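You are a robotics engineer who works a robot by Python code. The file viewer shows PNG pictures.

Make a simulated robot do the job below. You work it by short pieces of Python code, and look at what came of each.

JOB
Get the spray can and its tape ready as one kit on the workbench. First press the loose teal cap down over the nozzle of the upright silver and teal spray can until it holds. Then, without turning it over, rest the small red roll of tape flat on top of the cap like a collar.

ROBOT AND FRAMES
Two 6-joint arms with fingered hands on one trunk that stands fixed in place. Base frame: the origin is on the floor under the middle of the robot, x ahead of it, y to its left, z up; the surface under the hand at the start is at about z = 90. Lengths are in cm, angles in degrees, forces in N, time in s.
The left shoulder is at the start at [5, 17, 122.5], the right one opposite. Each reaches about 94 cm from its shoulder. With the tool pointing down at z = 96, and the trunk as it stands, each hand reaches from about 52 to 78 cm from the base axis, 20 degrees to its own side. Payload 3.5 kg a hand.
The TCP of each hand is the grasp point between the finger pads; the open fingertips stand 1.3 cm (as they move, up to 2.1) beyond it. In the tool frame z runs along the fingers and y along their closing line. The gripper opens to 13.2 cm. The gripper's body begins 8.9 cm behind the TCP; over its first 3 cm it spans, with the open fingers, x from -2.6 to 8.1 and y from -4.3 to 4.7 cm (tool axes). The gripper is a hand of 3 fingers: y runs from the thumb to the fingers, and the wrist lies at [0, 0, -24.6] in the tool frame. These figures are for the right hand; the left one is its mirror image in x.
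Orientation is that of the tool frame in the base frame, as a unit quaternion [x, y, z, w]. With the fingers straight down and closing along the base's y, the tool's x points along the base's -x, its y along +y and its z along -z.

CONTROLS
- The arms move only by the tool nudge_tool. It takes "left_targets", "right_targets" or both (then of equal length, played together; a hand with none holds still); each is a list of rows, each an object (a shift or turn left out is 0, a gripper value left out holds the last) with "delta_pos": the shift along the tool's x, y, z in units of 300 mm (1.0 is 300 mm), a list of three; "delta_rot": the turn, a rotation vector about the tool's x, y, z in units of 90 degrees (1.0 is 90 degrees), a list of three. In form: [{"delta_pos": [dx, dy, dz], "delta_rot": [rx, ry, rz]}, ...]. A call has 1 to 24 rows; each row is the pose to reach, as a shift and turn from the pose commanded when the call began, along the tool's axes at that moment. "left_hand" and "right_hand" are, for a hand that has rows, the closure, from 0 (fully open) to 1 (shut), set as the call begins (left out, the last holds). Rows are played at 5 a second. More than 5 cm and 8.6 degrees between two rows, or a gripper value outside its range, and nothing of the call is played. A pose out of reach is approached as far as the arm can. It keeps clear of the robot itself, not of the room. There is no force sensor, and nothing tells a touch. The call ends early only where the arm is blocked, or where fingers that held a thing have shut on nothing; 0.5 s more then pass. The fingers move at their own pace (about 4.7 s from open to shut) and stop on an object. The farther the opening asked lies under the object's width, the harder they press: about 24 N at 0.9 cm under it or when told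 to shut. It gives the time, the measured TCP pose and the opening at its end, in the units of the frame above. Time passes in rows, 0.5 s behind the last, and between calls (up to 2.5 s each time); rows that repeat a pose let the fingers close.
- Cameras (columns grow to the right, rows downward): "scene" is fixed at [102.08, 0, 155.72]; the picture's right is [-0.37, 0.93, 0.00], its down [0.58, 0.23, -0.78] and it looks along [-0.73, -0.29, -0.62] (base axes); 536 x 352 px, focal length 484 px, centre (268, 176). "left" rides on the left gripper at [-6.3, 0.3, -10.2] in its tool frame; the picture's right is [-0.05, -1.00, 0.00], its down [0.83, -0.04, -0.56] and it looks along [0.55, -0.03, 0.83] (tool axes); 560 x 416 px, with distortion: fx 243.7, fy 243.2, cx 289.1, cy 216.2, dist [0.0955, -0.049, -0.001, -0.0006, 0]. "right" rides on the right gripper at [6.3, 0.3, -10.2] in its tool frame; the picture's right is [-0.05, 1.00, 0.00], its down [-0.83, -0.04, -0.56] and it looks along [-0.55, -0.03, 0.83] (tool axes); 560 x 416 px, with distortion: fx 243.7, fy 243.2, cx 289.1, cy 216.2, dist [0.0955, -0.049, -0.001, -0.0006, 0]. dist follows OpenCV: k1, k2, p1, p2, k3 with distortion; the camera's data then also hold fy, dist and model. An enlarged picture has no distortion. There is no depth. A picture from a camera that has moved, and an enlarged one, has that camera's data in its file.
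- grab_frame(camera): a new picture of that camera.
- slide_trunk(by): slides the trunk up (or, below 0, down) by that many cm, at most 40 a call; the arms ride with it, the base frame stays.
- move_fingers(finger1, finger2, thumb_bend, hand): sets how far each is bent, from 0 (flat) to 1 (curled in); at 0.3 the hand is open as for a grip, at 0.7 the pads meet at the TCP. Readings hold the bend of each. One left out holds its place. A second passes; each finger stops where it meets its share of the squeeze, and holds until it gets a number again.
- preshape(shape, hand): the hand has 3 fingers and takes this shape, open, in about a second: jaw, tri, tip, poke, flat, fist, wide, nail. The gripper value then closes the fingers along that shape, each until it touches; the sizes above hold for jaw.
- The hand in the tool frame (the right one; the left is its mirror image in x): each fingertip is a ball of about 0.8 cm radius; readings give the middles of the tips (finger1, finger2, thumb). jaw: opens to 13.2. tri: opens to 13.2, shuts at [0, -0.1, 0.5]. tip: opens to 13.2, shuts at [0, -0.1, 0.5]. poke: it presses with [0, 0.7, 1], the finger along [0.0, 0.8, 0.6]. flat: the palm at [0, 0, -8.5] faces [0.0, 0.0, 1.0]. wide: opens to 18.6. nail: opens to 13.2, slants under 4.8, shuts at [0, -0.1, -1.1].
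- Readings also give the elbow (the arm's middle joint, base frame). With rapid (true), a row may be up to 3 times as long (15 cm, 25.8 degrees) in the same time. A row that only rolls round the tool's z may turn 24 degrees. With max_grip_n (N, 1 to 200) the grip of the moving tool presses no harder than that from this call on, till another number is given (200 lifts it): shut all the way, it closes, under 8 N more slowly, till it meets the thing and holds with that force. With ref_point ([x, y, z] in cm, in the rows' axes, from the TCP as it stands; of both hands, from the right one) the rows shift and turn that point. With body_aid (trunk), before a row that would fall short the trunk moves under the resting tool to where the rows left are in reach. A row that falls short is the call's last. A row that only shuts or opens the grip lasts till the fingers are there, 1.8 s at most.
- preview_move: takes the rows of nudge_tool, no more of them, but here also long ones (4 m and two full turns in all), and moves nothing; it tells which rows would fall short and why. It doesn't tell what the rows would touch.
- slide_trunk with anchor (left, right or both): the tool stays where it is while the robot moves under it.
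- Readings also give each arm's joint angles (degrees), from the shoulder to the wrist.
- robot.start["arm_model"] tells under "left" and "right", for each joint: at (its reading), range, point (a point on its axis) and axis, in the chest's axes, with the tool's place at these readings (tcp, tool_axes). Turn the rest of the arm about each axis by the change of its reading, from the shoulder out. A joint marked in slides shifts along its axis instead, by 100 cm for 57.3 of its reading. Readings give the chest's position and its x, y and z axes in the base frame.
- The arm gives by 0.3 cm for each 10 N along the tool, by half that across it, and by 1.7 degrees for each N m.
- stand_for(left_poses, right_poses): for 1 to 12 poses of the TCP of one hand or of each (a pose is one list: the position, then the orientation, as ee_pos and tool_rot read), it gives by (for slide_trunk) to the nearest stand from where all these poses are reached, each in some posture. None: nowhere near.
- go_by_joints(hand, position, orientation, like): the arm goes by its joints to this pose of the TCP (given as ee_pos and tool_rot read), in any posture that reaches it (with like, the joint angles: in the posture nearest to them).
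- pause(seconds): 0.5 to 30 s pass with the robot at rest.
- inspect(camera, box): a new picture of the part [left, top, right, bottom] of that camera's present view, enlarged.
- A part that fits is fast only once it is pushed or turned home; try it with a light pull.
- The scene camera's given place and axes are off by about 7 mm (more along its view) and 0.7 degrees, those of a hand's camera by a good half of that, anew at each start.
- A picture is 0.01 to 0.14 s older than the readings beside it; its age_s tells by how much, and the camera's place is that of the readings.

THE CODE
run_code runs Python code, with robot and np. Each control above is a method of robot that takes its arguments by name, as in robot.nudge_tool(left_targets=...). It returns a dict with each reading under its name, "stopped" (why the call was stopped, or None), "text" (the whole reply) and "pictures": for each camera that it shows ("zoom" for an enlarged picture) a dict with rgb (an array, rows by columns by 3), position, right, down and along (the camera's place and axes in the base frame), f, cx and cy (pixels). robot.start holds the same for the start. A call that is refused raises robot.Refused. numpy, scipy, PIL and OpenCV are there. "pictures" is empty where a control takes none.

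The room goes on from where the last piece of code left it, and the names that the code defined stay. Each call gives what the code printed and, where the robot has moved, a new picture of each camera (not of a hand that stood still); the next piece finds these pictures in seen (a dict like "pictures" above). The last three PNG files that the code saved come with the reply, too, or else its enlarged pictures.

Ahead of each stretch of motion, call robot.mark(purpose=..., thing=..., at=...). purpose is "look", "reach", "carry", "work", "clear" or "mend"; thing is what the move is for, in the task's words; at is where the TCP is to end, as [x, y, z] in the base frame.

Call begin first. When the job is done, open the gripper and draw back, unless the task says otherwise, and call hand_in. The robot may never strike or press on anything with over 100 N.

Request:
begin()

```text
The code runs in /workdir/runs/start0.
clock: 0.0
left_ee_pos: [55.88, 0.49, 123.41]
left_tool_rot: [0.0, 1.0, -0.001, 0.004]
left_opening: 13.18
left_shape: jaw
left_bend: [0.3, 0.3, 0.3]
left_fingertips: [[-1.21, 7.39, 0.52], [1.2, 7.37, 0.54], [0.01, -7.54, 0.4]]
left_joint angles: [-17.9, 115.6, 0.0, 9.8, 0.0, -115.2, 107.9]
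left_elbow: [46.93, 3.36, 143.65]
right_ee_pos: [47.87, -49.71, 115.88]
right_tool_rot: [0.0, 1.0, 0.0, 0.0]
right_opening: 13.19
right_shape: jaw
right_bend: [0.3, 0.3, 0.3]
right_fingertips: [[1.27, 7.35, 0.5], [-1.2, 7.45, 0.45], [0.04, -7.55, 0.32]]
right_joint angles: [37.3, 108.6, 0.0, 8.5, 0.0, -108.6, -127.3]
right_elbow: [40.5, -43.65, 137.37]
trunk travel left (down, up): [-71.0, 0.0]
chest position: [0.01, -0.02, 122.46]
chest axes: [[1.0, 0.0004, -0.0001], [-0.0004, 1.0, 0.0006], [0.0001, -0.0006, 1.0]]
at 0 s; pictures: scene, right, left
```

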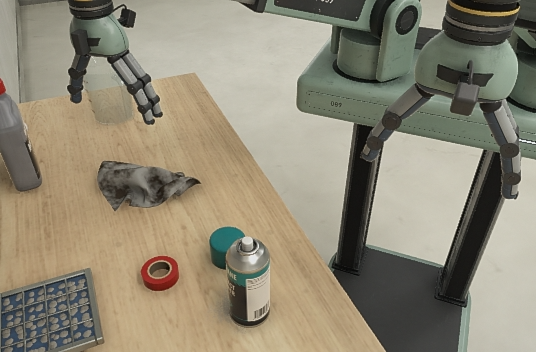

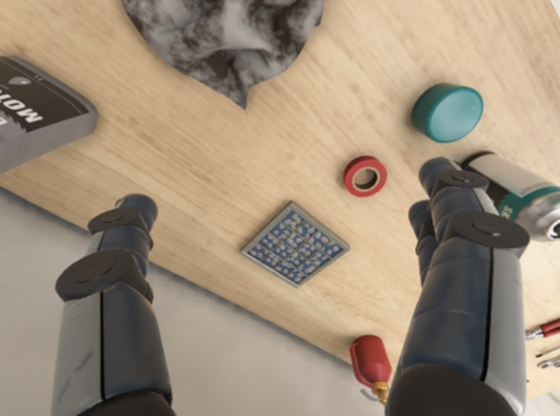

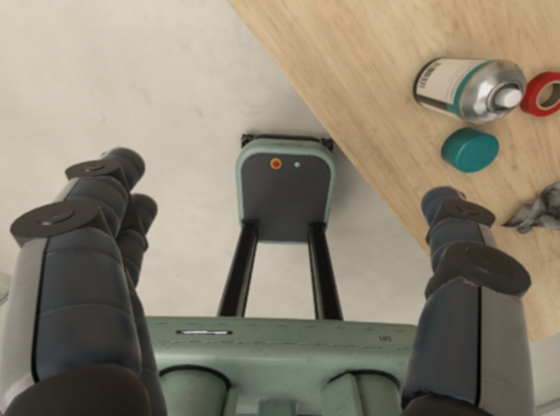

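```python
import cv2, json
from PIL import Image
print(robot.start.keys())
for k,p in robot.start['pictures'].items():
    print(k,{a:b for a,b in p.items() if a!='rgb'})
print(robot.start['arm_model'])
z1=robot.inspect(camera='scene',box=[190,215,300,335])
z2=robot.inspect(camera='scene',box=[125,240,195,305])
z3=robot.inspect(camera='left',box=[400,40,560,190])
for z in (z1,z2,z3):
    print({a:(b if a!='rgb' else b.shape) for a,b in z['pictures']['zoom'].items()})
```

```text
dict_keys(['stopped', 'text', 'clock', 'left_ee_pos', 'left_tool_rot', 'left_opening', 'left_shape', 'left_bend', 'left_fingertips', 'left_joint angles', 'left_elbow', 'right_ee_pos', 'right_tool_rot', 'right_opening', 'right_shape', 'right_bend', 'right_fingertips', 'right_joint angles', 'right_elbow', 'trunk travel left (down, up)', 'chest position', 'chest axes', 'pictures', 'arm_model'])
scene {'position': array([102.08,   0.  , 155.72]), 'right': array([-0.3722,  0.9281,  0.    ]), 'down': array([ 0.5752,  0.2307, -0.7848]), 'along': array([-0.7284, -0.2921, -0.6198]), 'f': 483.6, 'cx': 268.0, 'cy': 176.0, 'age_s': 0.102}
right {'position': array([ 41.58, -49.42, 126.19]), 'right': array([0.0531, 0.9986, 0.0013]), 'down': array([ 0.8305, -0.045 ,  0.5552]), 'along': array([ 0.5545, -0.0284, -0.8317]), 'f': 243.7, 'cx': 289.1, 'cy': 216.2, 'fy': 243.2, 'dist': array([ 0.0955, -0.049 , -0.001 , -0.0006,  0.    ]), 'model': 'radial', 'age_s': 0.084}
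left {'position': array([ 62.17,   0.95, 133.48]), 'right': array([ 0.0505, -0.9987,  0.0025]), 'down': array([-0.835 , -0.0409,  0.5488]), 'along': array([-0.548 , -0.0297, -0.836 ]), 'f': 243.7, 'cx': 289.1, 'cy': 216.2, 'fy': 243.2, 'dist': array([ 0.0955, -0.049 , -0.001 , -0.0006,  0.    ]), 'model': 'radial', 'age_s': 0.089}
{'left': {'at': [-17.89, 115.58, 0.01, 9.77, 0.0, -115.17, 107.91], 'range': [[-107.0, 107.0], [38.0, 138.0], [0.0, 0.0], [0.0, 16.0], [-164.0, 164.0], [-115.0, 115.0], [-172.0, 172.0]], 'point': [[4.99, 17.06, -12.94], [4.99, 17.07, 0.06], [30.74, 8.76, 13.02], [47.1, 3.49, 21.25], [47.1, 3.49, 21.25], [55.68, 0.72, 25.57], [55.73, 0.7, 19.07]], 'axis': [[-0.0001, 0.0006, 1.0], [-0.3072, -0.9517, 0.0005], [0.0, 0.0, 0.0], [0.8583, -0.2768, 0.432], [-0.8583, 0.2768, -0.432], [-0.3071, -0.9517, 0.0005], [-0.007, 0.0027, 1.0]], 'slides': [False, False, False, True, False, False, False], 'tcp': [55.85, 0.65, 0.94], 'tool_axes': [[-1.0, -0.0004, -0.007], [-0.0004, 1.0, -0.0027], [0.007, -0.0027, -1.0]]}, 'right': {'at': [37.3, 108.57, 0.0, 8.53, 0.0, -108.56, -127.32], 'range': [[-107.0, 107.0], [38.0, 138.0], [0.0, 0.0], [0.0, 16.0], [-164.0, 164.0], [-115.0, 115.0], [-172.0, 172.0]], 'point': [[4.99, -16.94, -12.92], [4.99, -16.93, 0.08], [27.61, -34.16, 9.64], [40.34, -43.86, 15.03], [40.34, -43.86, 15.03], [47.89, -49.6, 18.22], [47.89, -49.6, 11.72]], 'axis': [[0.0001, -0.0006, -1.0], [-0.606, -0.7955, 0.0004], [0.0, 0.0, 0.0], [0.754, -0.5743, 0.3188], [0.754, -0.5743, 0.3188], [-0.606, -0.7955, 0.0005], [0.0001, -0.0007, -1.0]], 'slides': [False, False, False, True, False, False, False], 'tcp': [47.89, -49.61, -6.42], 'tool_axes': [[-1.0, -0.0003, -0.0001], [-0.0003, 1.0, -0.0007], [0.0001, -0.0007, -1.0]]}}
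{'position': array([102.08,   0.  , 155.72]), 'right': array([-0.3722,  0.9281,  0.    ]), 'down': array([ 0.5752,  0.2307, -0.7848]), 'along': array([-0.7284, -0.2921, -0.6198]), 'f': 1418.4, 'cx': 335.5, 'cy': -114.4, 'age_s': 0.102, 'rgb': (352, 536, 3)}
{'position': array([102.08,   0.  , 155.72]), 'right': array([-0.3722,  0.9281,  0.    ]), 'down': array([ 0.5752,  0.2307, -0.7848]), 'along': array([-0.7284, -0.2921, -0.6198]), 'f': 2618.6, 'cx': 852.9, 'cy': -346.6, 'age_s': 0.102, 'rgb': (352, 536, 3)}
{'position': array([ 62.17,   0.95, 133.48]), 'right': array([ 0.0505, -0.9987,  0.0025]), 'down': array([-0.835 , -0.0409,  0.5488]), 'along': array([-0.548 , -0.0297, -0.836 ]), 'f': 683.6, 'cx': -241.4, 'cy': 483.4, 'age_s': 0.089, 'rgb': (414, 560, 3)}
at 0 s; pictures: 002_zoom.png, 003_zoom.png, 004_zoom.png
```

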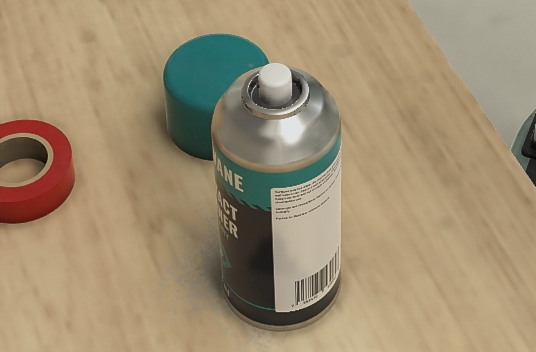

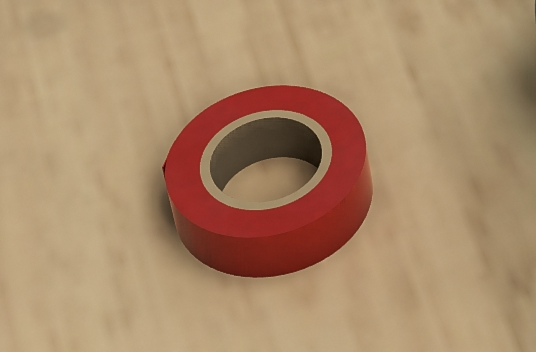

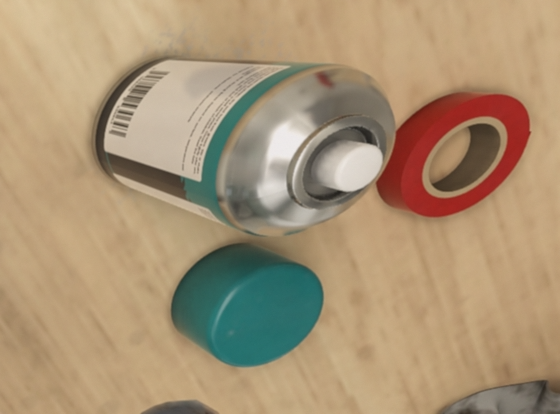

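```python
Z={}
def zoom(cam,box,name=None):
    p=robot.inspect(camera=cam,box=box)['pictures']['zoom']
    if name: Z[name]=p
    return p
def save(p,fn,s=2):
    im=p['rgb'] if isinstance(p,dict) else p
    Image.fromarray(im).resize((im.shape[1]*s,im.shape[0]*s),Image.BICUBIC).save(fn)
Z['s_tape']=z2['pictures']['zoom'];Z['s_can']=z1['pictures']['zoom'];Z['l_all']=z3['pictures']['zoom']
save(zoom('scene',[200,220,290,280],'s_top'),'a.png')
save(zoom('right',[335,70,500,205],'r_cap'),'b.png')
save(zoom('right',[440,140,560,250],'r_can'),'c.png')
```

```text
at 0 s; pictures: a.png, b.png, c.png
```

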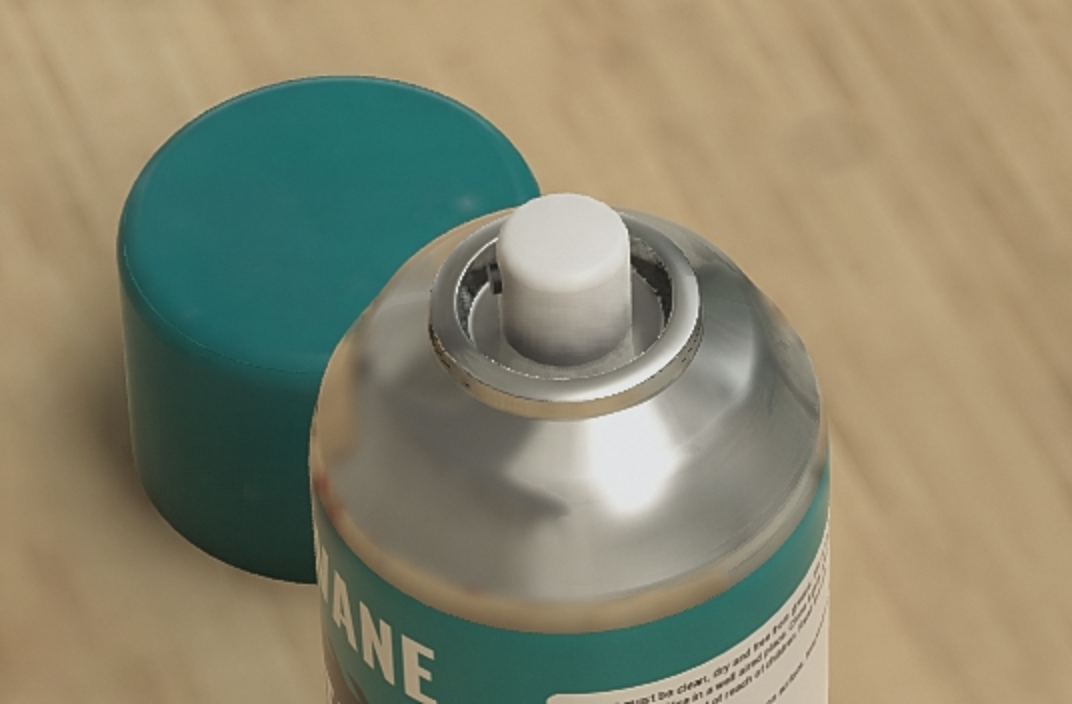

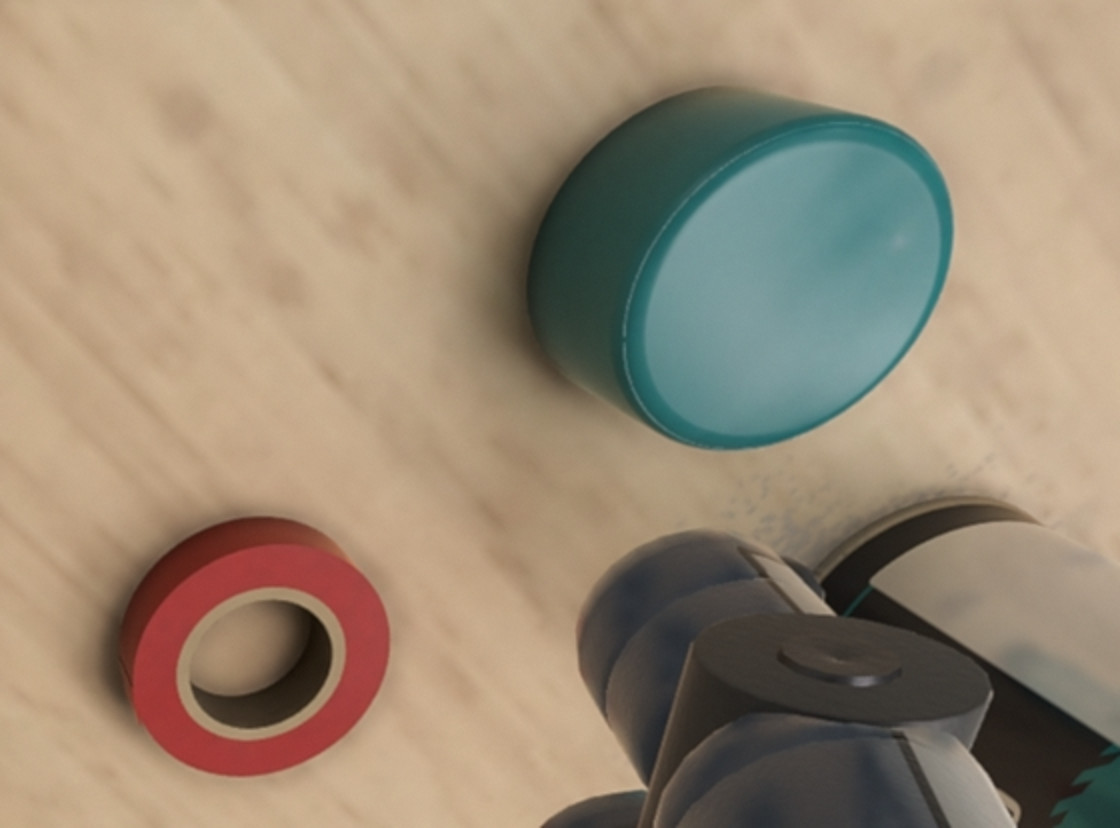

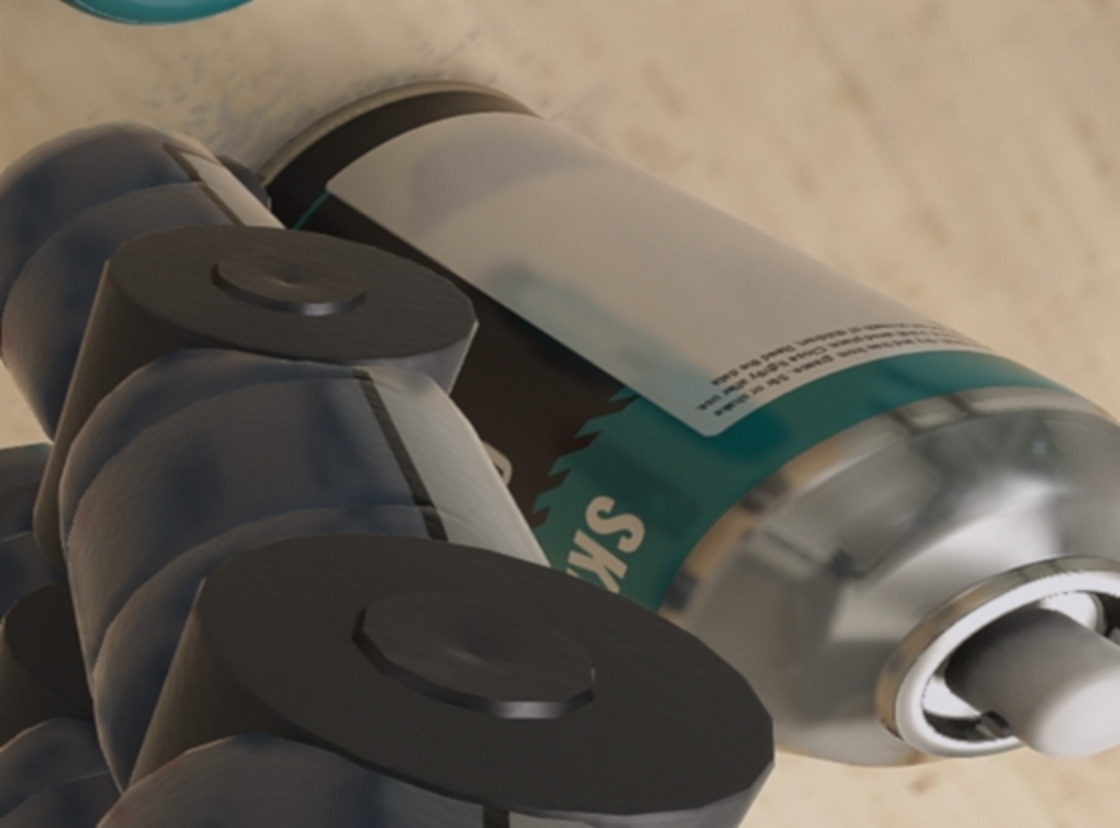

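```python
from scipy.spatial.transform import Rotation as Rot, Slerp
from scipy.optimize import least_squares
def ray(p,u,v):
    if 'dist' in p and p.get('dist') is not None:
        K=np.array([[p['f'],0,p['cx']],[0,p['fy'],p['cy']],[0,0,1]])
        x,y=cv2.undistortPoints(np.array([[[u,v]]],float),K,np.array(p['dist']))[0,0]
    else:
        x=(u-p['cx'])/p['f'];y=(v-p['cy'])/p['f']
    d=x*p['right']+y*p['down']+p['along']
    return np.array(p['position']),d/np.linalg.norm(d)
def proj(p,X):
    X=np.atleast_2d(X)-p['position']
    c=np.stack([X@p['right'],X@p['down'],X@p['along']],1)
    if 'dist' in p and p.get('dist') is not None:
        K=np.array([[p['f'],0,p['cx']],[0,p['fy'],p['cy']],[0,0,1]])
        return cv2.projectPoints(c,np.zeros(3),np.zeros(3),K,np.array(p['dist']))[0][:,0]
    return np.stack([p['cx']+p['f']*c[:,0]/c[:,2],p['cy']+p['f']*c[:,1]/c[:,2]],1)
def tri(obs):
    A=np.zeros((3,3));b=np.zeros(3);rs=[ray(*o) for o in obs]
    for o,d in rs:
        M=np.eye(3)-np.outer(d,d);A+=M;b+=M@o
    X=np.linalg.solve(A,b)
    return X.round(2),[((np.eye(3)-np.outer(d,d))@(X-o)).round(2) for o,d in rs]
def atz(p,u,v,z):
    o,d=ray(p,u,v);return o+d*(z-o[2])/d[2]
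print('tape',tri([(Z['s_tape'],266,160),(Z['r_cap'],261/2,663/2),(Z['l_all'],464,157)]))
print('cap',tri([(Z['s_top'],331/2,218/2),(Z['r_cap'],790/2,285/2),(Z['l_all'],268,314)]))
print('nozzle',tri([(Z['s_top'],564/2,233/2),(Z['r_can'],1085/2,708/2),(Z['l_all'],356,166)]))
save(zoom('left',[430,115,510,180],'l_cap'),'a.png')
save(zoom('left',[405,45,535,135],'l_can'),'b.png')
save(zoom('scene',[205,270,295,332],'s_bot'),'c.png')
```

```text
tape (array([ 58.24, -38.2 ,  91.94]), [array([ 0.33, -0.51,  0.07]), array([-0.08,  0.34,  0.07]), array([-0.25,  0.18, -0.14])])
cap (array([ 49.53, -29.47,  94.33]), [array([ 0.39, -0.58, -0.07]), array([0.04, 0.27, 0.17]), array([-0.43,  0.31, -0.11])])
nozzle (array([ 58.93, -21.11, 105.98]), [array([ 0.45, -0.48, -0.2 ]), array([-0.14,  0.31,  0.3 ]), array([-0.31,  0.17, -0.11])])
at 0 s; pictures: a.png, b.png, c.png
```

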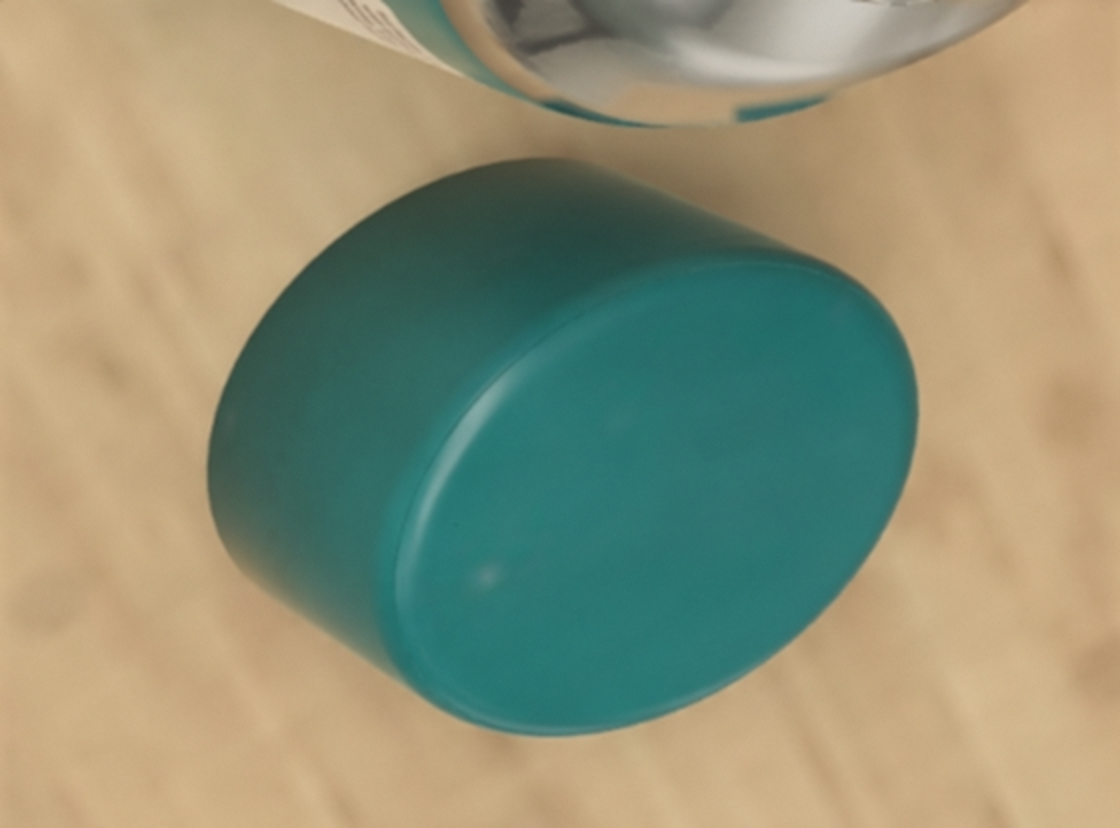

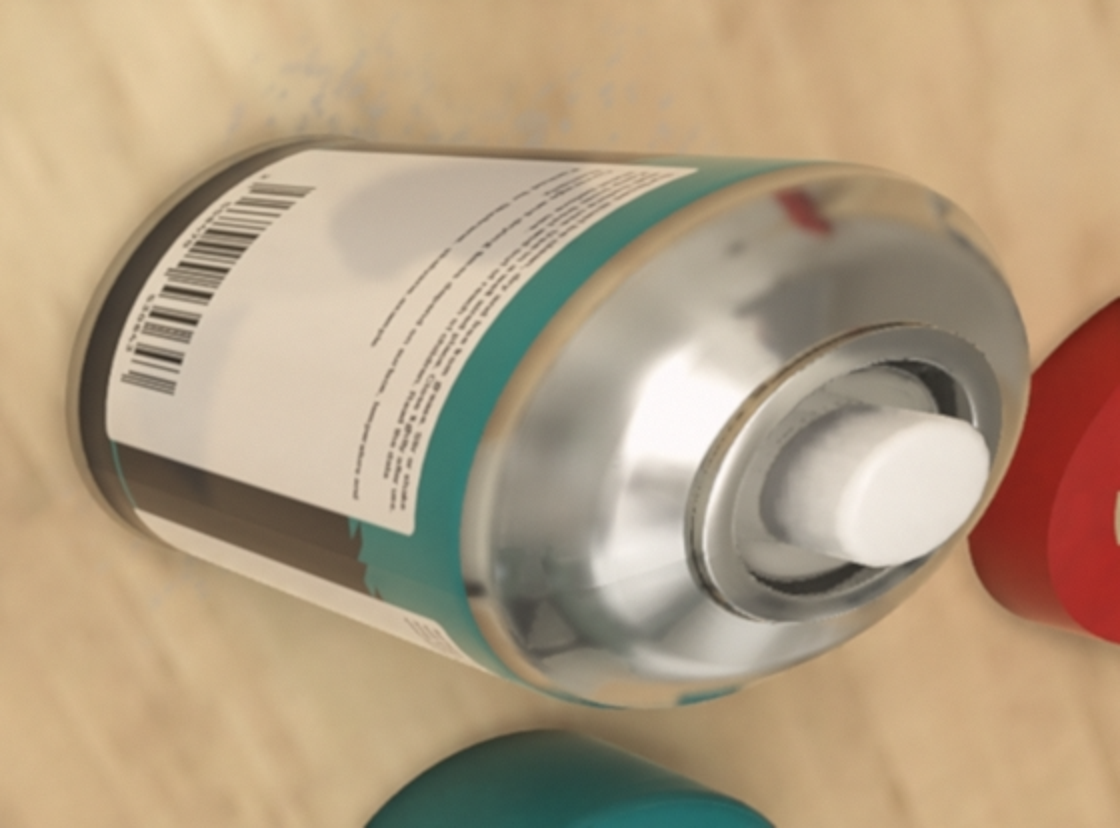

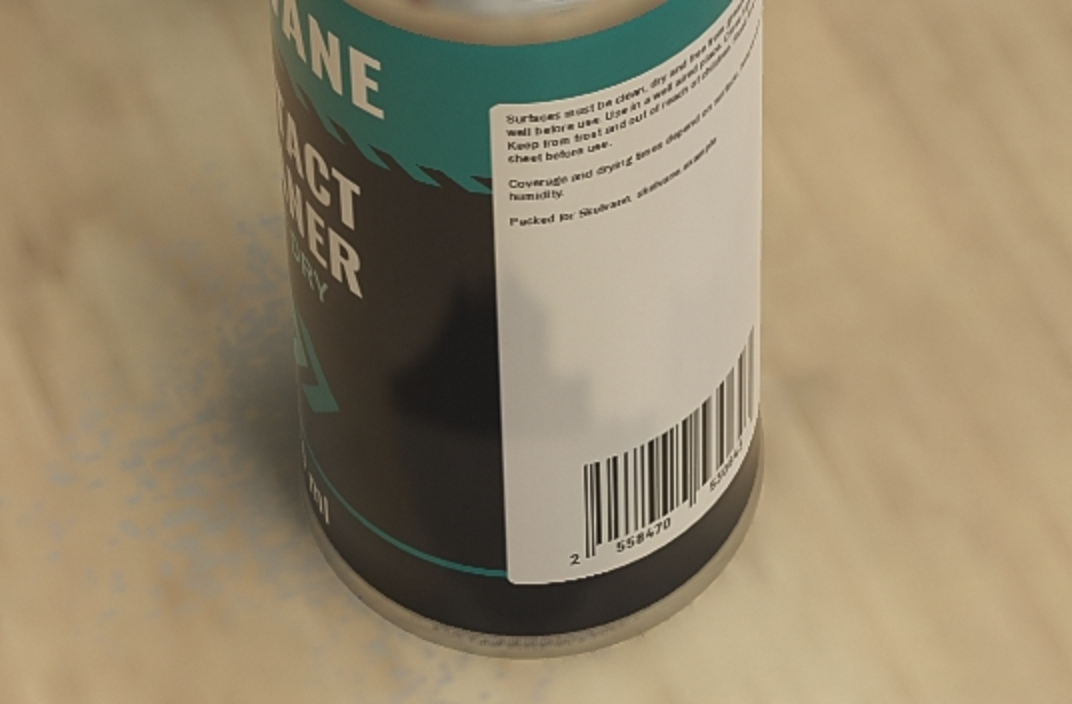

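```python
from scipy.ndimage import map_coordinates, gaussian_filter
for k in Z: Z[k]['cam']={'s':'scene','r':'right','l':'left'}[k[0]]
CAL={c:np.zeros(6) for c in ('scene','right','left')}
SIG={'scene':np.array([.5,.5,.9,.5,.5,.5]),'right':np.array([.3,.3,.4,.3,.3,.3]),'left':np.array([.3,.3,.4,.3,.3,.3])}
def corr(p,cal=None):
    c=(cal or CAL)[p['cam']]
    M=np.stack([p['right'],p['down'],p['along']],1)
    q=dict(p);q['position']=p['position']+M@c[:3]
    M=M@Rot.from_rotvec(np.radians(c[3:])).as_matrix()
    q['right'],q['down'],q['along']=M.T
    return q
PT={'tape':[('s_tape',266,160),('r_cap',261/2,663/2),('l_all',464,157)],
'cap':[('s_top',331/2,218/2),('r_cap',790/2,285/2),('l_cap',660/2,495/2)],
'noz':[('s_top',564/2,233/2),('r_can',1085/2,708/2),('l_can',915/2,490/2)]}
def res(x):
    cal={c:x[6*i:6*i+6] for i,c in enumerate(CAL)}
    r=[cal[c]/SIG[c] for c in cal]
    for j,(n,obs) in enumerate(PT.items()):
        X=x[18+3*j:21+3*j]
        for k,u,v in obs:
            o,d=ray(corr(Z[k],cal),u,v);r.append(np.cross(d,X-o)/0.06)
    return np.concatenate(r)
s=least_squares(res,np.r_[np.zeros(18),58,-38,92,49.5,-29.5,94,59,-21,106])
for i,c in enumerate(CAL): CAL[c]=s.x[6*i:6*i+6]
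print(CAL,s.x[18:].reshape(3,3),s.cost)
def circ(c,r,n=90,ax=(0,0)):
    t=np.linspace(0,2*np.pi,n,endpoint=False)
    P=np.stack([r*np.cos(t),r*np.sin(t),0*t],1)
    return np.array(c)+Rot.from_rotvec(np.radians([ax[0],ax[1],0])).apply(P)
def draw(p,curves,fn,s=2):
    im=cv2.resize(p['rgb'],None,fx=s,fy=s,interpolation=cv2.INTER_CUBIC).copy()
    q=corr(p)
    for C in curves:
        for u,v in proj(q,C): cv2.circle(im,(int(round(u*s)),int(round(v*s))),1,(255,255,0),-1)
    if fn: Image.fromarray(im).save(fn)
    return im
T,C,N=s.x[18:].reshape(3,3)
cur=[circ(T,2.9),circ(T-[0,0,1.9],2.9),circ(T,1.6),circ(C-[0,0,.2],3.1),circ([C[0],C[1],90],3.1),circ(N,.7),circ([N[0],N[1],90],3.3),circ([N[0],N[1],102],3.3)]
ims=[draw(Z[k],cur,None,1) for k in ('s_top','s_can','r_cap','l_all')]
Image.fromarray(np.hstack(ims[:2])).save('a.png');Image.fromarray(np.hstack(ims[2:])).save('b.png')
```

```text
{'scene': array([-0.72175591,  0.54989043,  0.64073471,  0.17471669, -0.21445388,
        0.29145892]), 'right': array([ 0.0386909 ,  0.05381719,  0.02719313, -0.14226414,  0.06138623,
       -0.05173569]), 'left': array([-0.19063028,  0.27131614, -0.07196418,  0.06698875, -0.0210173 ,
       -0.05937154])} [[ 58.39928561 -38.48102007  91.93934798]
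 [ 49.63123836 -29.80034529  94.31811778]
 [ 58.99604261 -21.53451167 105.90764469]] 5.856317184483578
at 0 s; pictures: a.png, b.png
```

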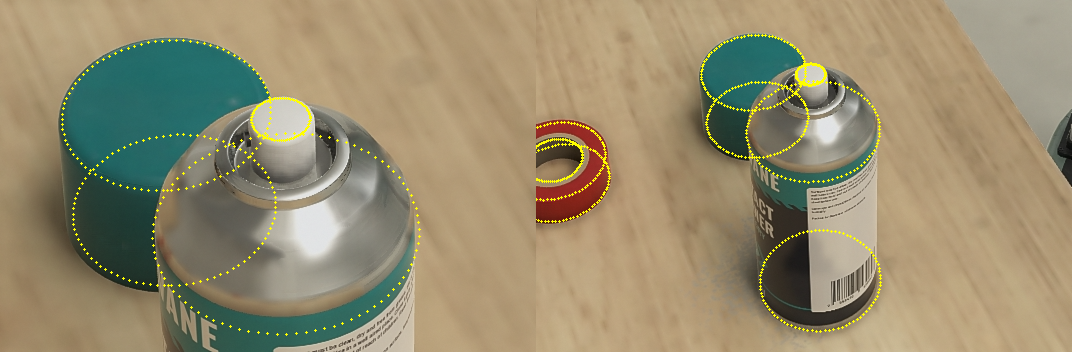

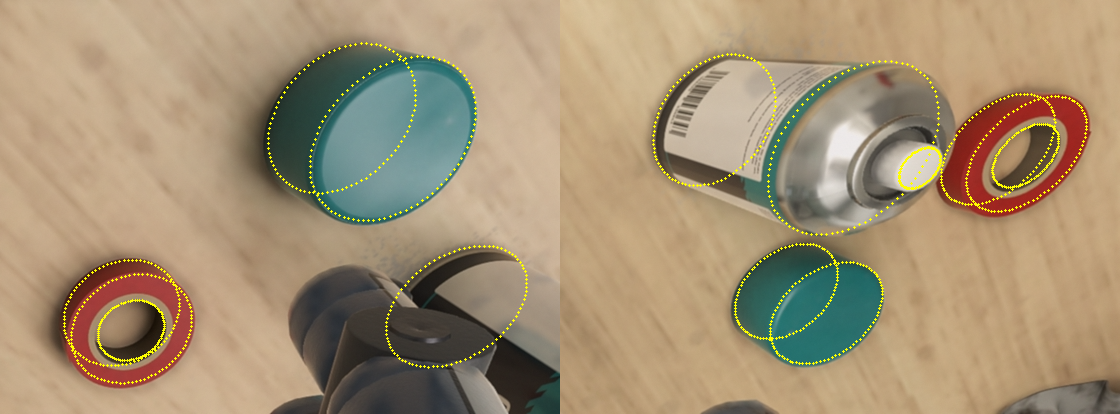

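```python
from scipy.spatial import ConvexHull
def zm(cam,box,name):
    p=zoom(cam,[int(round(b)) for b in box],name);p['cam']=cam;return p
zm('right',[335,150,397,202],'r_tape');zm('left',[505,62,560,122],'l_tape')
def body(c,prof,ax=(0,0),n=120):
    R=Rot.from_rotvec(np.radians([ax[0],ax[1],0]))
    return np.vstack([circ(np.array(c)+R.apply([0,0,z]),r,n,ax) for r,z in prof])
def hull(q,P):
    U=proj(q,P);return U[ConvexHull(U).vertices]
def sdist(H,U):
    E=np.roll(H,-1,0)-H;n=np.stack([E[:,1],-E[:,0]],1);n/=np.linalg.norm(n,axis=1)[:,None]
    return (U@n.T-(H*n).sum(1)).max(1)
def resamp(H,step=5):
    Hc=np.vstack([H,H[:1]]);L=np.r_[0,np.cumsum(np.linalg.norm(np.diff(Hc,axis=0),axis=1))]
    t=np.arange(0,L[-1],step);f=lambda t:np.stack([np.interp(t%L[-1],L,Hc[:,i]) for i in (0,1)],1)
    E=f(t+2)-f(t-2);n=np.stack([E[:,1],-E[:,0]],1);n/=np.linalg.norm(n,axis=1)[:,None]
    return f(t),n
teal=lambda c:(c[...,1]-c[...,0])/(c[...,1]+c[...,0]+10)
red=lambda c:-teal(c)
def edges(p,P,w=8,test=None,step=5,minmag=3):
    q=corr(p);U,n=resamp(hull(q,P),step)
    im=gaussian_filter(p['rgb'].astype(float),(0.8,0.8,0));h,W=im.shape[:2]
    s=np.arange(-w-4,w+4.01,.25);out=[]
    for u,m in zip(U,n):
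        X=u+s[:,None]*m
        if X.min()<1 or X[:,0].max()>W-2 or X[:,1].max()>h-2: continue
        c=np.stack([map_coordinates(im[...,k],[X[:,1]-.5,X[:,0]-.5],order=1) for k in range(3)],1)
        g=np.linalg.norm(c[6:]-c[:-6],axis=1)/1.5;g=np.r_[0,0,0,g,0,0,0];g[:16]=0;g[-16:]=0
        i=g.argmax()
        if g[i]<minmag or i<=16 or i>=len(s)-17: continue
        if test and not test(c[i-13],c[i+13]): continue
        out.append(X[i])
    return np.array(out).reshape(-1,2)
wood=lambda c:0.03<red(c)<0.2 and c[1]>c[2]*1.08
M=dict(z0=89.9,capx=C[0],capy=C[1],capR=3.25,capR2=3.25,capH=4.4,capf=.35,tx=T[0],ty=T[1],tR=2.95,tH=1.9,tr=1.85,cx=N[0],cy=N[1],cR=3.25,cH=12.5,nH=16.0)
def capprof(m):
    f=m['capf'];return [(m['capR'],0)]+[(m['capR2']-f+f*np.cos(a),m['capH']-f+f*np.sin(a)) for a in np.radians([0,30,60,90])]
SH={'cap':lambda m:body([m['capx'],m['capy'],m['z0']],capprof(m)),
'tape':lambda m:body([m['tx'],m['ty'],m['z0']],[(m['tR'],0),(m['tR'],m['tH'])]),
'tin':lambda m:circ([m['tx'],m['ty'],m['z0']+m['tH']],m['tr'],120),
'lab':lambda m:circ([m['cx'],m['cy'],m['z0']+m['cH']],m['cR'],120),
'can':lambda m:body([m['cx'],m['cy'],m['z0']],[(m['cR'],0.3),(m['cR'],m['cH'])])}
TEST={'cap':lambda a,b:teal(a)>0.06 and wood(b),'tape':lambda a,b:red(a)>.3 and wood(b),'tin':lambda a,b:red(b)>.3 and red(a)<.2,
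'lab':lambda a,b:teal(b)>.15 and teal(a)<0.03,'can':lambda a,b:wood(b) and (teal(a)>.06 or a.sum()<.7*b.sum())}
OB={}
def getobs(lst,w):
    for k,sn in lst: OB[k,sn]=edges(Z[k],SH[sn](M),w,TEST[sn])
def fit(keys,lst,cams=tuple(CAL),extra=None,sig=0.03):
    def res(x):
        cal=dict(CAL);cal.update({c:x[6*i:6*i+6] for i,c in enumerate(cams)})
        m=dict(M);m.update(zip(keys,x[6*len(cams):]))
        r=[cal[c]/SIG[c] for c in cams];S={}
        for k,sn in lst:
            U=OB[k,sn]
            if len(U)<3: continue
            if sn not in S:S[sn]=SH[sn](m)
            q=corr(Z[k],cal);P=S[sn];d=((P.mean(0)-q['position'])@q['along'])/q['f']
            e=sdist(hull(q,P),U)*d/sig
            r.append(np.sign(e)*np.sqrt(np.log1p(e*e))*min(1,np.sqrt(25/len(U))))
        if extra: r.append(extra(m,cal))
        return np.concatenate(r)
    x0=np.r_[np.concatenate([CAL[c] for c in cams]) if cams else [],[M[k] for k in keys]]
    s=least_squares(lambda d:res(x0+d-1),np.ones(len(x0)),diff_step=1e-3,max_nfev=40);x=x0+s.x-1
    for i,c in enumerate(cams):CAL[c]=x[6*i:6*i+6]
    M.update(zip(keys,x[6*len(cams):]))
    sd=np.sqrt(np.diag(np.linalg.pinv(s.jac.T@s.jac)))[6*len(cams):]
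    return s.cost,{k:(round(M[k],2),round(d,2)) for k,d in zip(keys,sd)}
def ex(m,cal):
    r=[[(m['z0']-90)/.5,(m['capf']-.35)/.2]]
    for k,u,v in PT['noz']:
        o,d=ray(corr(Z[k],cal),u,v);r.append(np.cross(d,np.array([m['cx'],m['cy'],m['z0']+m['nH']])-o)/0.05)
    return np.concatenate(r)
L0=[('s_top','cap'),('r_cap','cap'),('l_cap','cap')]+[(k,s) for k in('s_tape','r_tape','l_tape') for s in('tape','tin')]+[(k,'lab') for k in('s_top','r_can','l_can')]+[(k,'can') for k in('s_bot','r_can','l_can')]
K0=list(M)
for w in (12,6,3):
    getobs(L0,w);out=fit(K0,L0,extra=ex)
print(out,CAL)
def show(k,lst,s=1):
    p=Z[k];im=cv2.resize(p['rgb'],None,fx=s,fy=s,interpolation=cv2.INTER_CUBIC).copy()
    for kk,sn in lst:
        if kk!=k: continue
        H=hull(corr(p),SH[sn](M));cv2.polylines(im,[np.round((H*s-.5)*16).astype(np.int32)],True,(255,255,0),1,cv2.LINE_AA,4)
        for u,v in OB.get((k,sn),[]): cv2.circle(im,(int(u*s),int(v*s)),1,(255,0,255),-1)
    return im
def sheet(ks,lst,fn,s=1):
    ims=[show(k,lst,s) for k in ks];h=max(i.shape[0] for i in ims)
    Image.fromarray(np.hstack([np.pad(i,((0,h-i.shape[0]),(0,0),(0,0))) for i in ims])).save(fn)
sheet(['s_top','s_tape','s_bot'],L0,'a.png');sheet(['r_cap','r_tape','r_can'],L0,'b.png');sheet(['l_cap','l_tape','l_can'],L0,'c.png')
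```

```text
(np.float64(42.528372033490484), {'z0': (np.float64(90.5), np.float64(0.28)), 'capx': (np.float64(50.27), np.float64(0.18)), 'capy': (np.float64(-29.11), np.float64(0.18)), 'capR': (np.float64(3.25), np.float64(0.02)), 'capR2': (np.float64(3.15), np.float64(0.02)), 'capH': (np.float64(4.46), np.float64(0.08)), 'capf': (np.float64(0.46), np.float64(0.13)), 'tx': (np.float64(58.92), np.float64(0.19)), 'ty': (np.float64(-37.71), np.float64(0.19)), 'tR': (np.float64(3.08), np.float64(0.02)), 'tH': (np.float64(1.84), np.float64(0.02)), 'tr': (np.float64(2.02), np.float64(0.01)), 'cx': (np.float64(59.52), np.float64(0.18)), 'cy': (np.float64(-20.93), np.float64(0.18)), 'cR': (np.float64(3.17), np.float64(0.02)), 'cH': (np.float64(12.41), np.float64(0.08)), 'nH': (np.float64(15.72), np.float64(0.11))}) {'scene': array([-0.53145063,  0.88726113,  0.34911827,  0.30387812, -0.14516106,
       -0.12682651]), 'right': array([ 1.05047609,  0.74344185,  0.24835887,  0.18644044, -0.11485767,
       -0.00709658]), 'left': array([-0.28235315, -0.07266887, -0.08739554,  0.33388532, -0.00880175,
       -0.22465824])}
at 0 s; pictures: a.png, b.png, c.png
```

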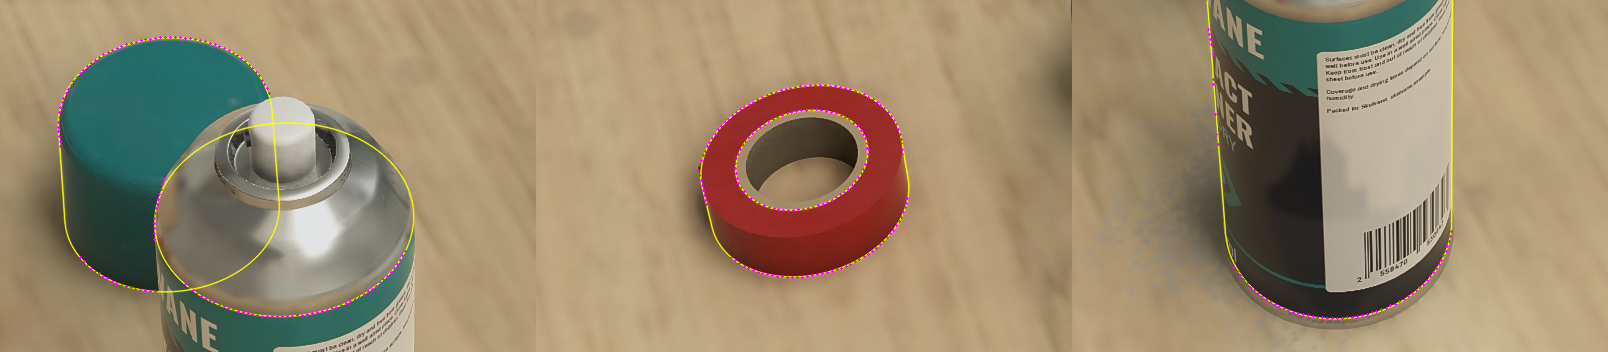

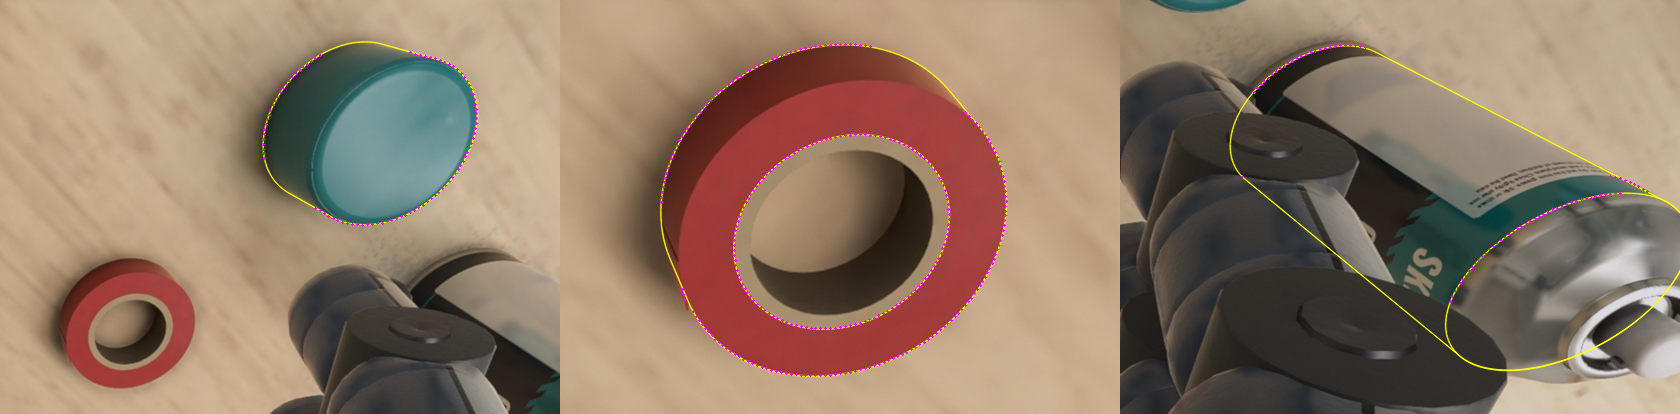

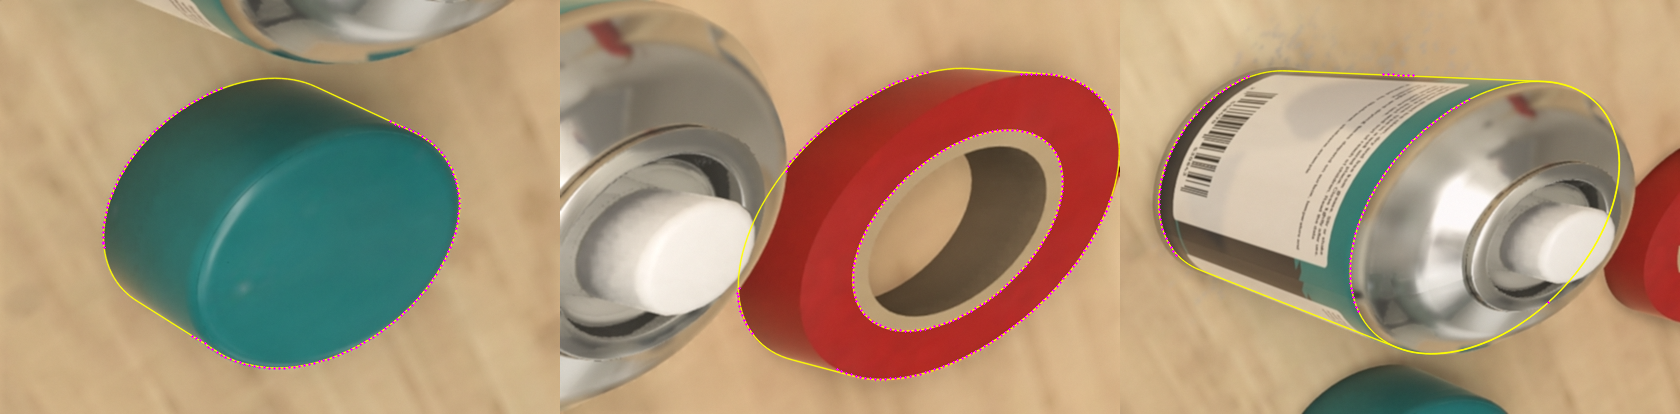

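```python
M['cB']=0.4
SH['can']=lambda m:body([m['cx'],m['cy'],m['z0']],[(m['cR'],m['cB']),(m['cR'],m['cH'])])
K0=list(M)
def pr(out): print(round(out[0],1),{k:(float(a),float(b)) for k,(a,b) in out[1].items()},{k:v.round(2).tolist() for k,v in CAL.items()})
for w in (4,3):
    getobs(L0,w);out=fit(K0,L0,extra=ex)
pr(out)
st=robot.start
def tips(st,h='right'):
    return np.array(st[h+'_ee_pos'])+Rot.from_quat(st[h+'_tool_rot']).apply(st[h+'_fingertips'])
def ball(c,r=.8):
    g=np.random.RandomState(0).randn(1500,3);return c+r*g/np.linalg.norm(g,axis=1)[:,None]
zm('right',[95,180,185,250],'r_th');zm('right',[385,145,505,240],'r_f');zm('scene',[55,60,175,135],'s_rh');zm('scene',[350,110,536,215],'s_lh')
zm('left',[70,135,190,230],'l_f');zm('left',[400,170,490,240],'l_th')
LL=[]
for h in('right','left'):
    for i,t in enumerate(tips(st,h)):
        SH[h+str(i)]=lambda m,t=t:ball(t)
        LL+=[(k,h+str(i)) for k in (('r_th','r_f','s_rh') if h=='right' else ('s_lh','l_f','l_th'))]
sheet(['r_th','r_f'],LL,'a.png');sheet(['s_rh','s_lh'],LL,'b.png');sheet(['l_f','l_th'],LL,'c.png')
```

```text
23.5 {'z0': (90.1, 0.28), 'capx': (49.95, 0.19), 'capy': (-29.4, 0.18), 'capR': (3.24, 0.02), 'capR2': (3.19, 0.02), 'capH': (4.57, 0.08), 'capf': (0.49, 0.12), 'tx': (58.68, 0.2), 'ty': (-38.08, 0.19), 'tR': (3.1, 0.02), 'tH': (1.9, 0.02), 'tr': (2.04, 0.01), 'cx': (59.29, 0.19), 'cy': (-21.14, 0.18), 'cR': (3.21, 0.02), 'cH': (12.62, 0.08), 'nH': (15.95, 0.11), 'cB': (0.45, 0.03)} {'scene': [-0.58, 0.79, 0.17, 0.32, -0.2, -0.25], 'right': [0.49, 0.29, 0.01, 0.03, -0.06, 0.16], 'left': [-0.23, 0.09, -0.01, 0.27, -0.03, -0.26]}
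at 0 s; pictures: a.png, b.png, c.png
```

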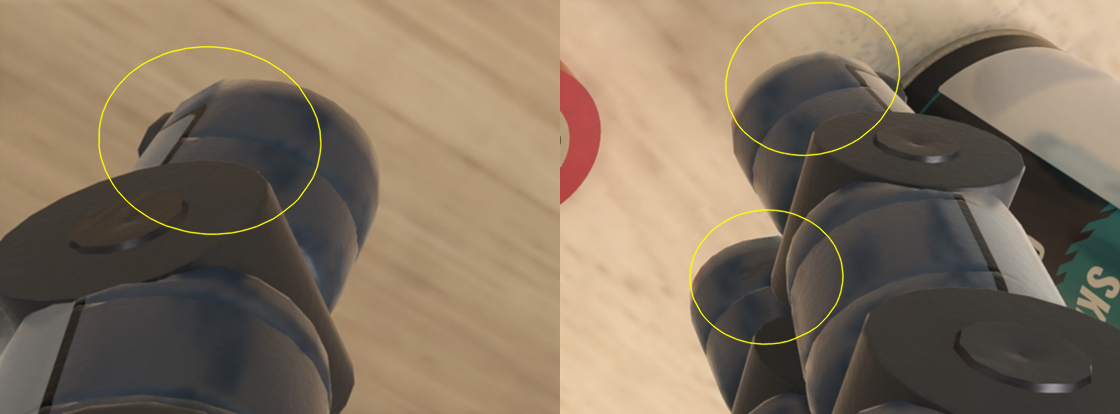

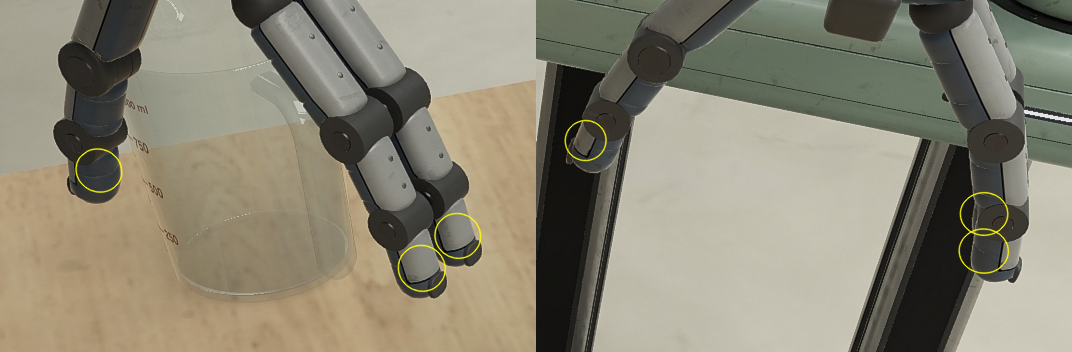

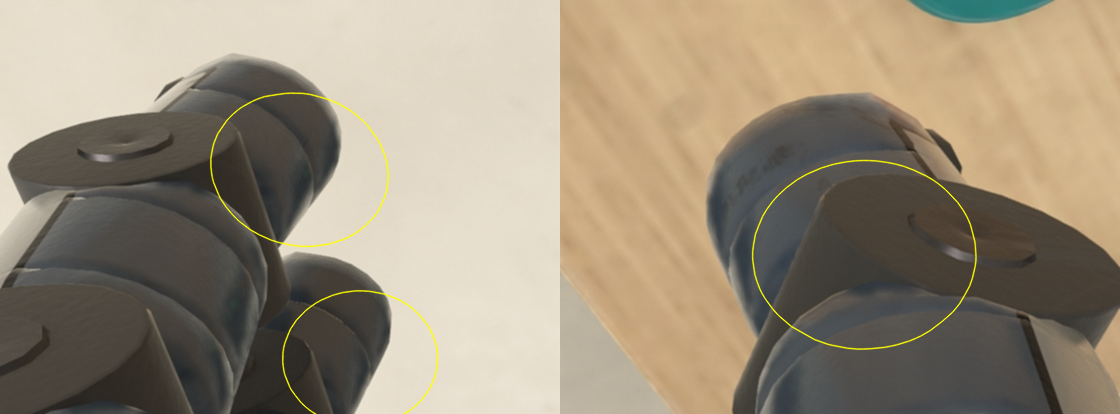

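```python
tr_,tl_=tips(st,'right'),tips(st,'left')
FT=[('r_th',262,174,tr_[2]),('r_f',258,130,tr_[0]),('r_f',207,304,tr_[1]),('l_th',262,187,tl_[2]),('l_f',253,131,tl_[0]),('l_f',314,320,tl_[1]),
('s_rh',98,181,tr_[2]),('s_rh',421,275,tr_[1]),('s_rh',457,244,tr_[0]),('s_lh',57,153,tl_[2]),('s_lh',459,258,tl_[0])]
def ex2(m,cal):
    r=[ex(m,cal)]
    for k,u,v,X in FT:
        o,d=ray(corr(Z[k],cal),u,v);r.append(np.cross(d,X-o)/0.15)
    return np.concatenate(r)
out=fit(K0,L0,extra=ex2);pr(out);print((ex2(M,CAL)[11:].reshape(-1,3)*.15).round(2))
S0=dict(st['pictures']['scene']);S0['cam']='scene'
for n,(u,v) in dict(rag_tip=(200,183),rag2=(150,207),rag3=(115,211),rag4=(102,162),tray=(90,268),tray2=(103,342),jug=(112,115),edge1=(195,73),edge2=(380,351)).items(): print(n,atz(corr(S0),u,v,90.2).round(1))
def rows_from(p0,R0,poses):
    return [{'delta_pos':(R0.inv().apply(np.array(p)-p0)/30).tolist(),'delta_rot':((R0.inv()*R).as_rotvec()/(np.pi/2)).tolist()} for p,R in poses]
RD=Rot.from_quat([0,1,0,0])
yaw=lambda a:Rot.from_euler('z',a,degrees=True)*RD
p0=np.array(st['right_ee_pos'])
print(robot.preview_move(right_targets=rows_from(p0,RD,[([49.8,-29.5,101],RD),([49.8,-29.5,93],RD),([49.8,-29.5,111],RD),([59.2,-21.3,111],RD),([59.2,-21.3,104],RD),([59.2,-21.3,112],RD),([58.5,-38.2,108],yaw(60)),([58.5,-38.2,91.8],yaw(60))]))['text'])
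```

```text
26.4 {'z0': (90.27, 0.12), 'capx': (49.52, 0.06), 'capy': (-29.7, 0.06), 'capR': (3.23, 0.02), 'capR2': (3.18, 0.01), 'capH': (4.56, 0.08), 'capf': (0.49, 0.12), 'tx': (58.21, 0.06), 'ty': (-38.35, 0.07), 'tR': (3.09, 0.01), 'tH': (1.89, 0.02), 'tr': (2.04, 0.01), 'cx': (58.83, 0.06), 'cy': (-21.47, 0.06), 'cR': (3.2, 0.01), 'cH': (12.57, 0.04), 'nH': (15.89, 0.06), 'cB': (0.45, 0.03)} {'scene': [-0.74, 0.41, 0.75, 0.34, -0.19, -0.24], 'right': [0.28, -0.02, -0.27, 0.02, -0.12, 0.18], 'left': [0.15, 0.5, 0.23, 0.26, -0.04, -0.25]}
[[-0.02 -0.03  0.01]
 [-0.06  0.16  0.07]
 [ 0.03  0.    0.03]
 [-0.12  0.12 -0.02]
 [-0.01 -0.04 -0.02]
 [-0.04  0.03  0.04]
 [-0.08  0.05  0.04]
 [ 0.06 -0.08  0.  ]
 [ 0.03 -0.02 -0.02]
 [-0.05  0.12  0.05]
 [ 0.01 -0.14 -0.05]]
rag_tip [ 32.9 -44.5  90.2]
rag2 [ 43.5 -50.1  90.2]
rag3 [ 47.2 -55.9  90.2]
rag4 [ 34.6 -68.6  90.2]
tray [ 61.2 -51.   90.2]
tray2 [ 72.4 -39.7  90.2]
jug [ 16.7 -79.1  90.2]
edge1 [-13.  -71.1  90.2]
edge2 [58.  -0.6 90.2]
every row is in reach
right fingertips at the last pose, as now bent (base frame): [[51.5, -35.5, 91.4], [52.7, -33.4, 91.4], [65.0, -41.9, 91.5]]
at 0 s; pictures: scene
```

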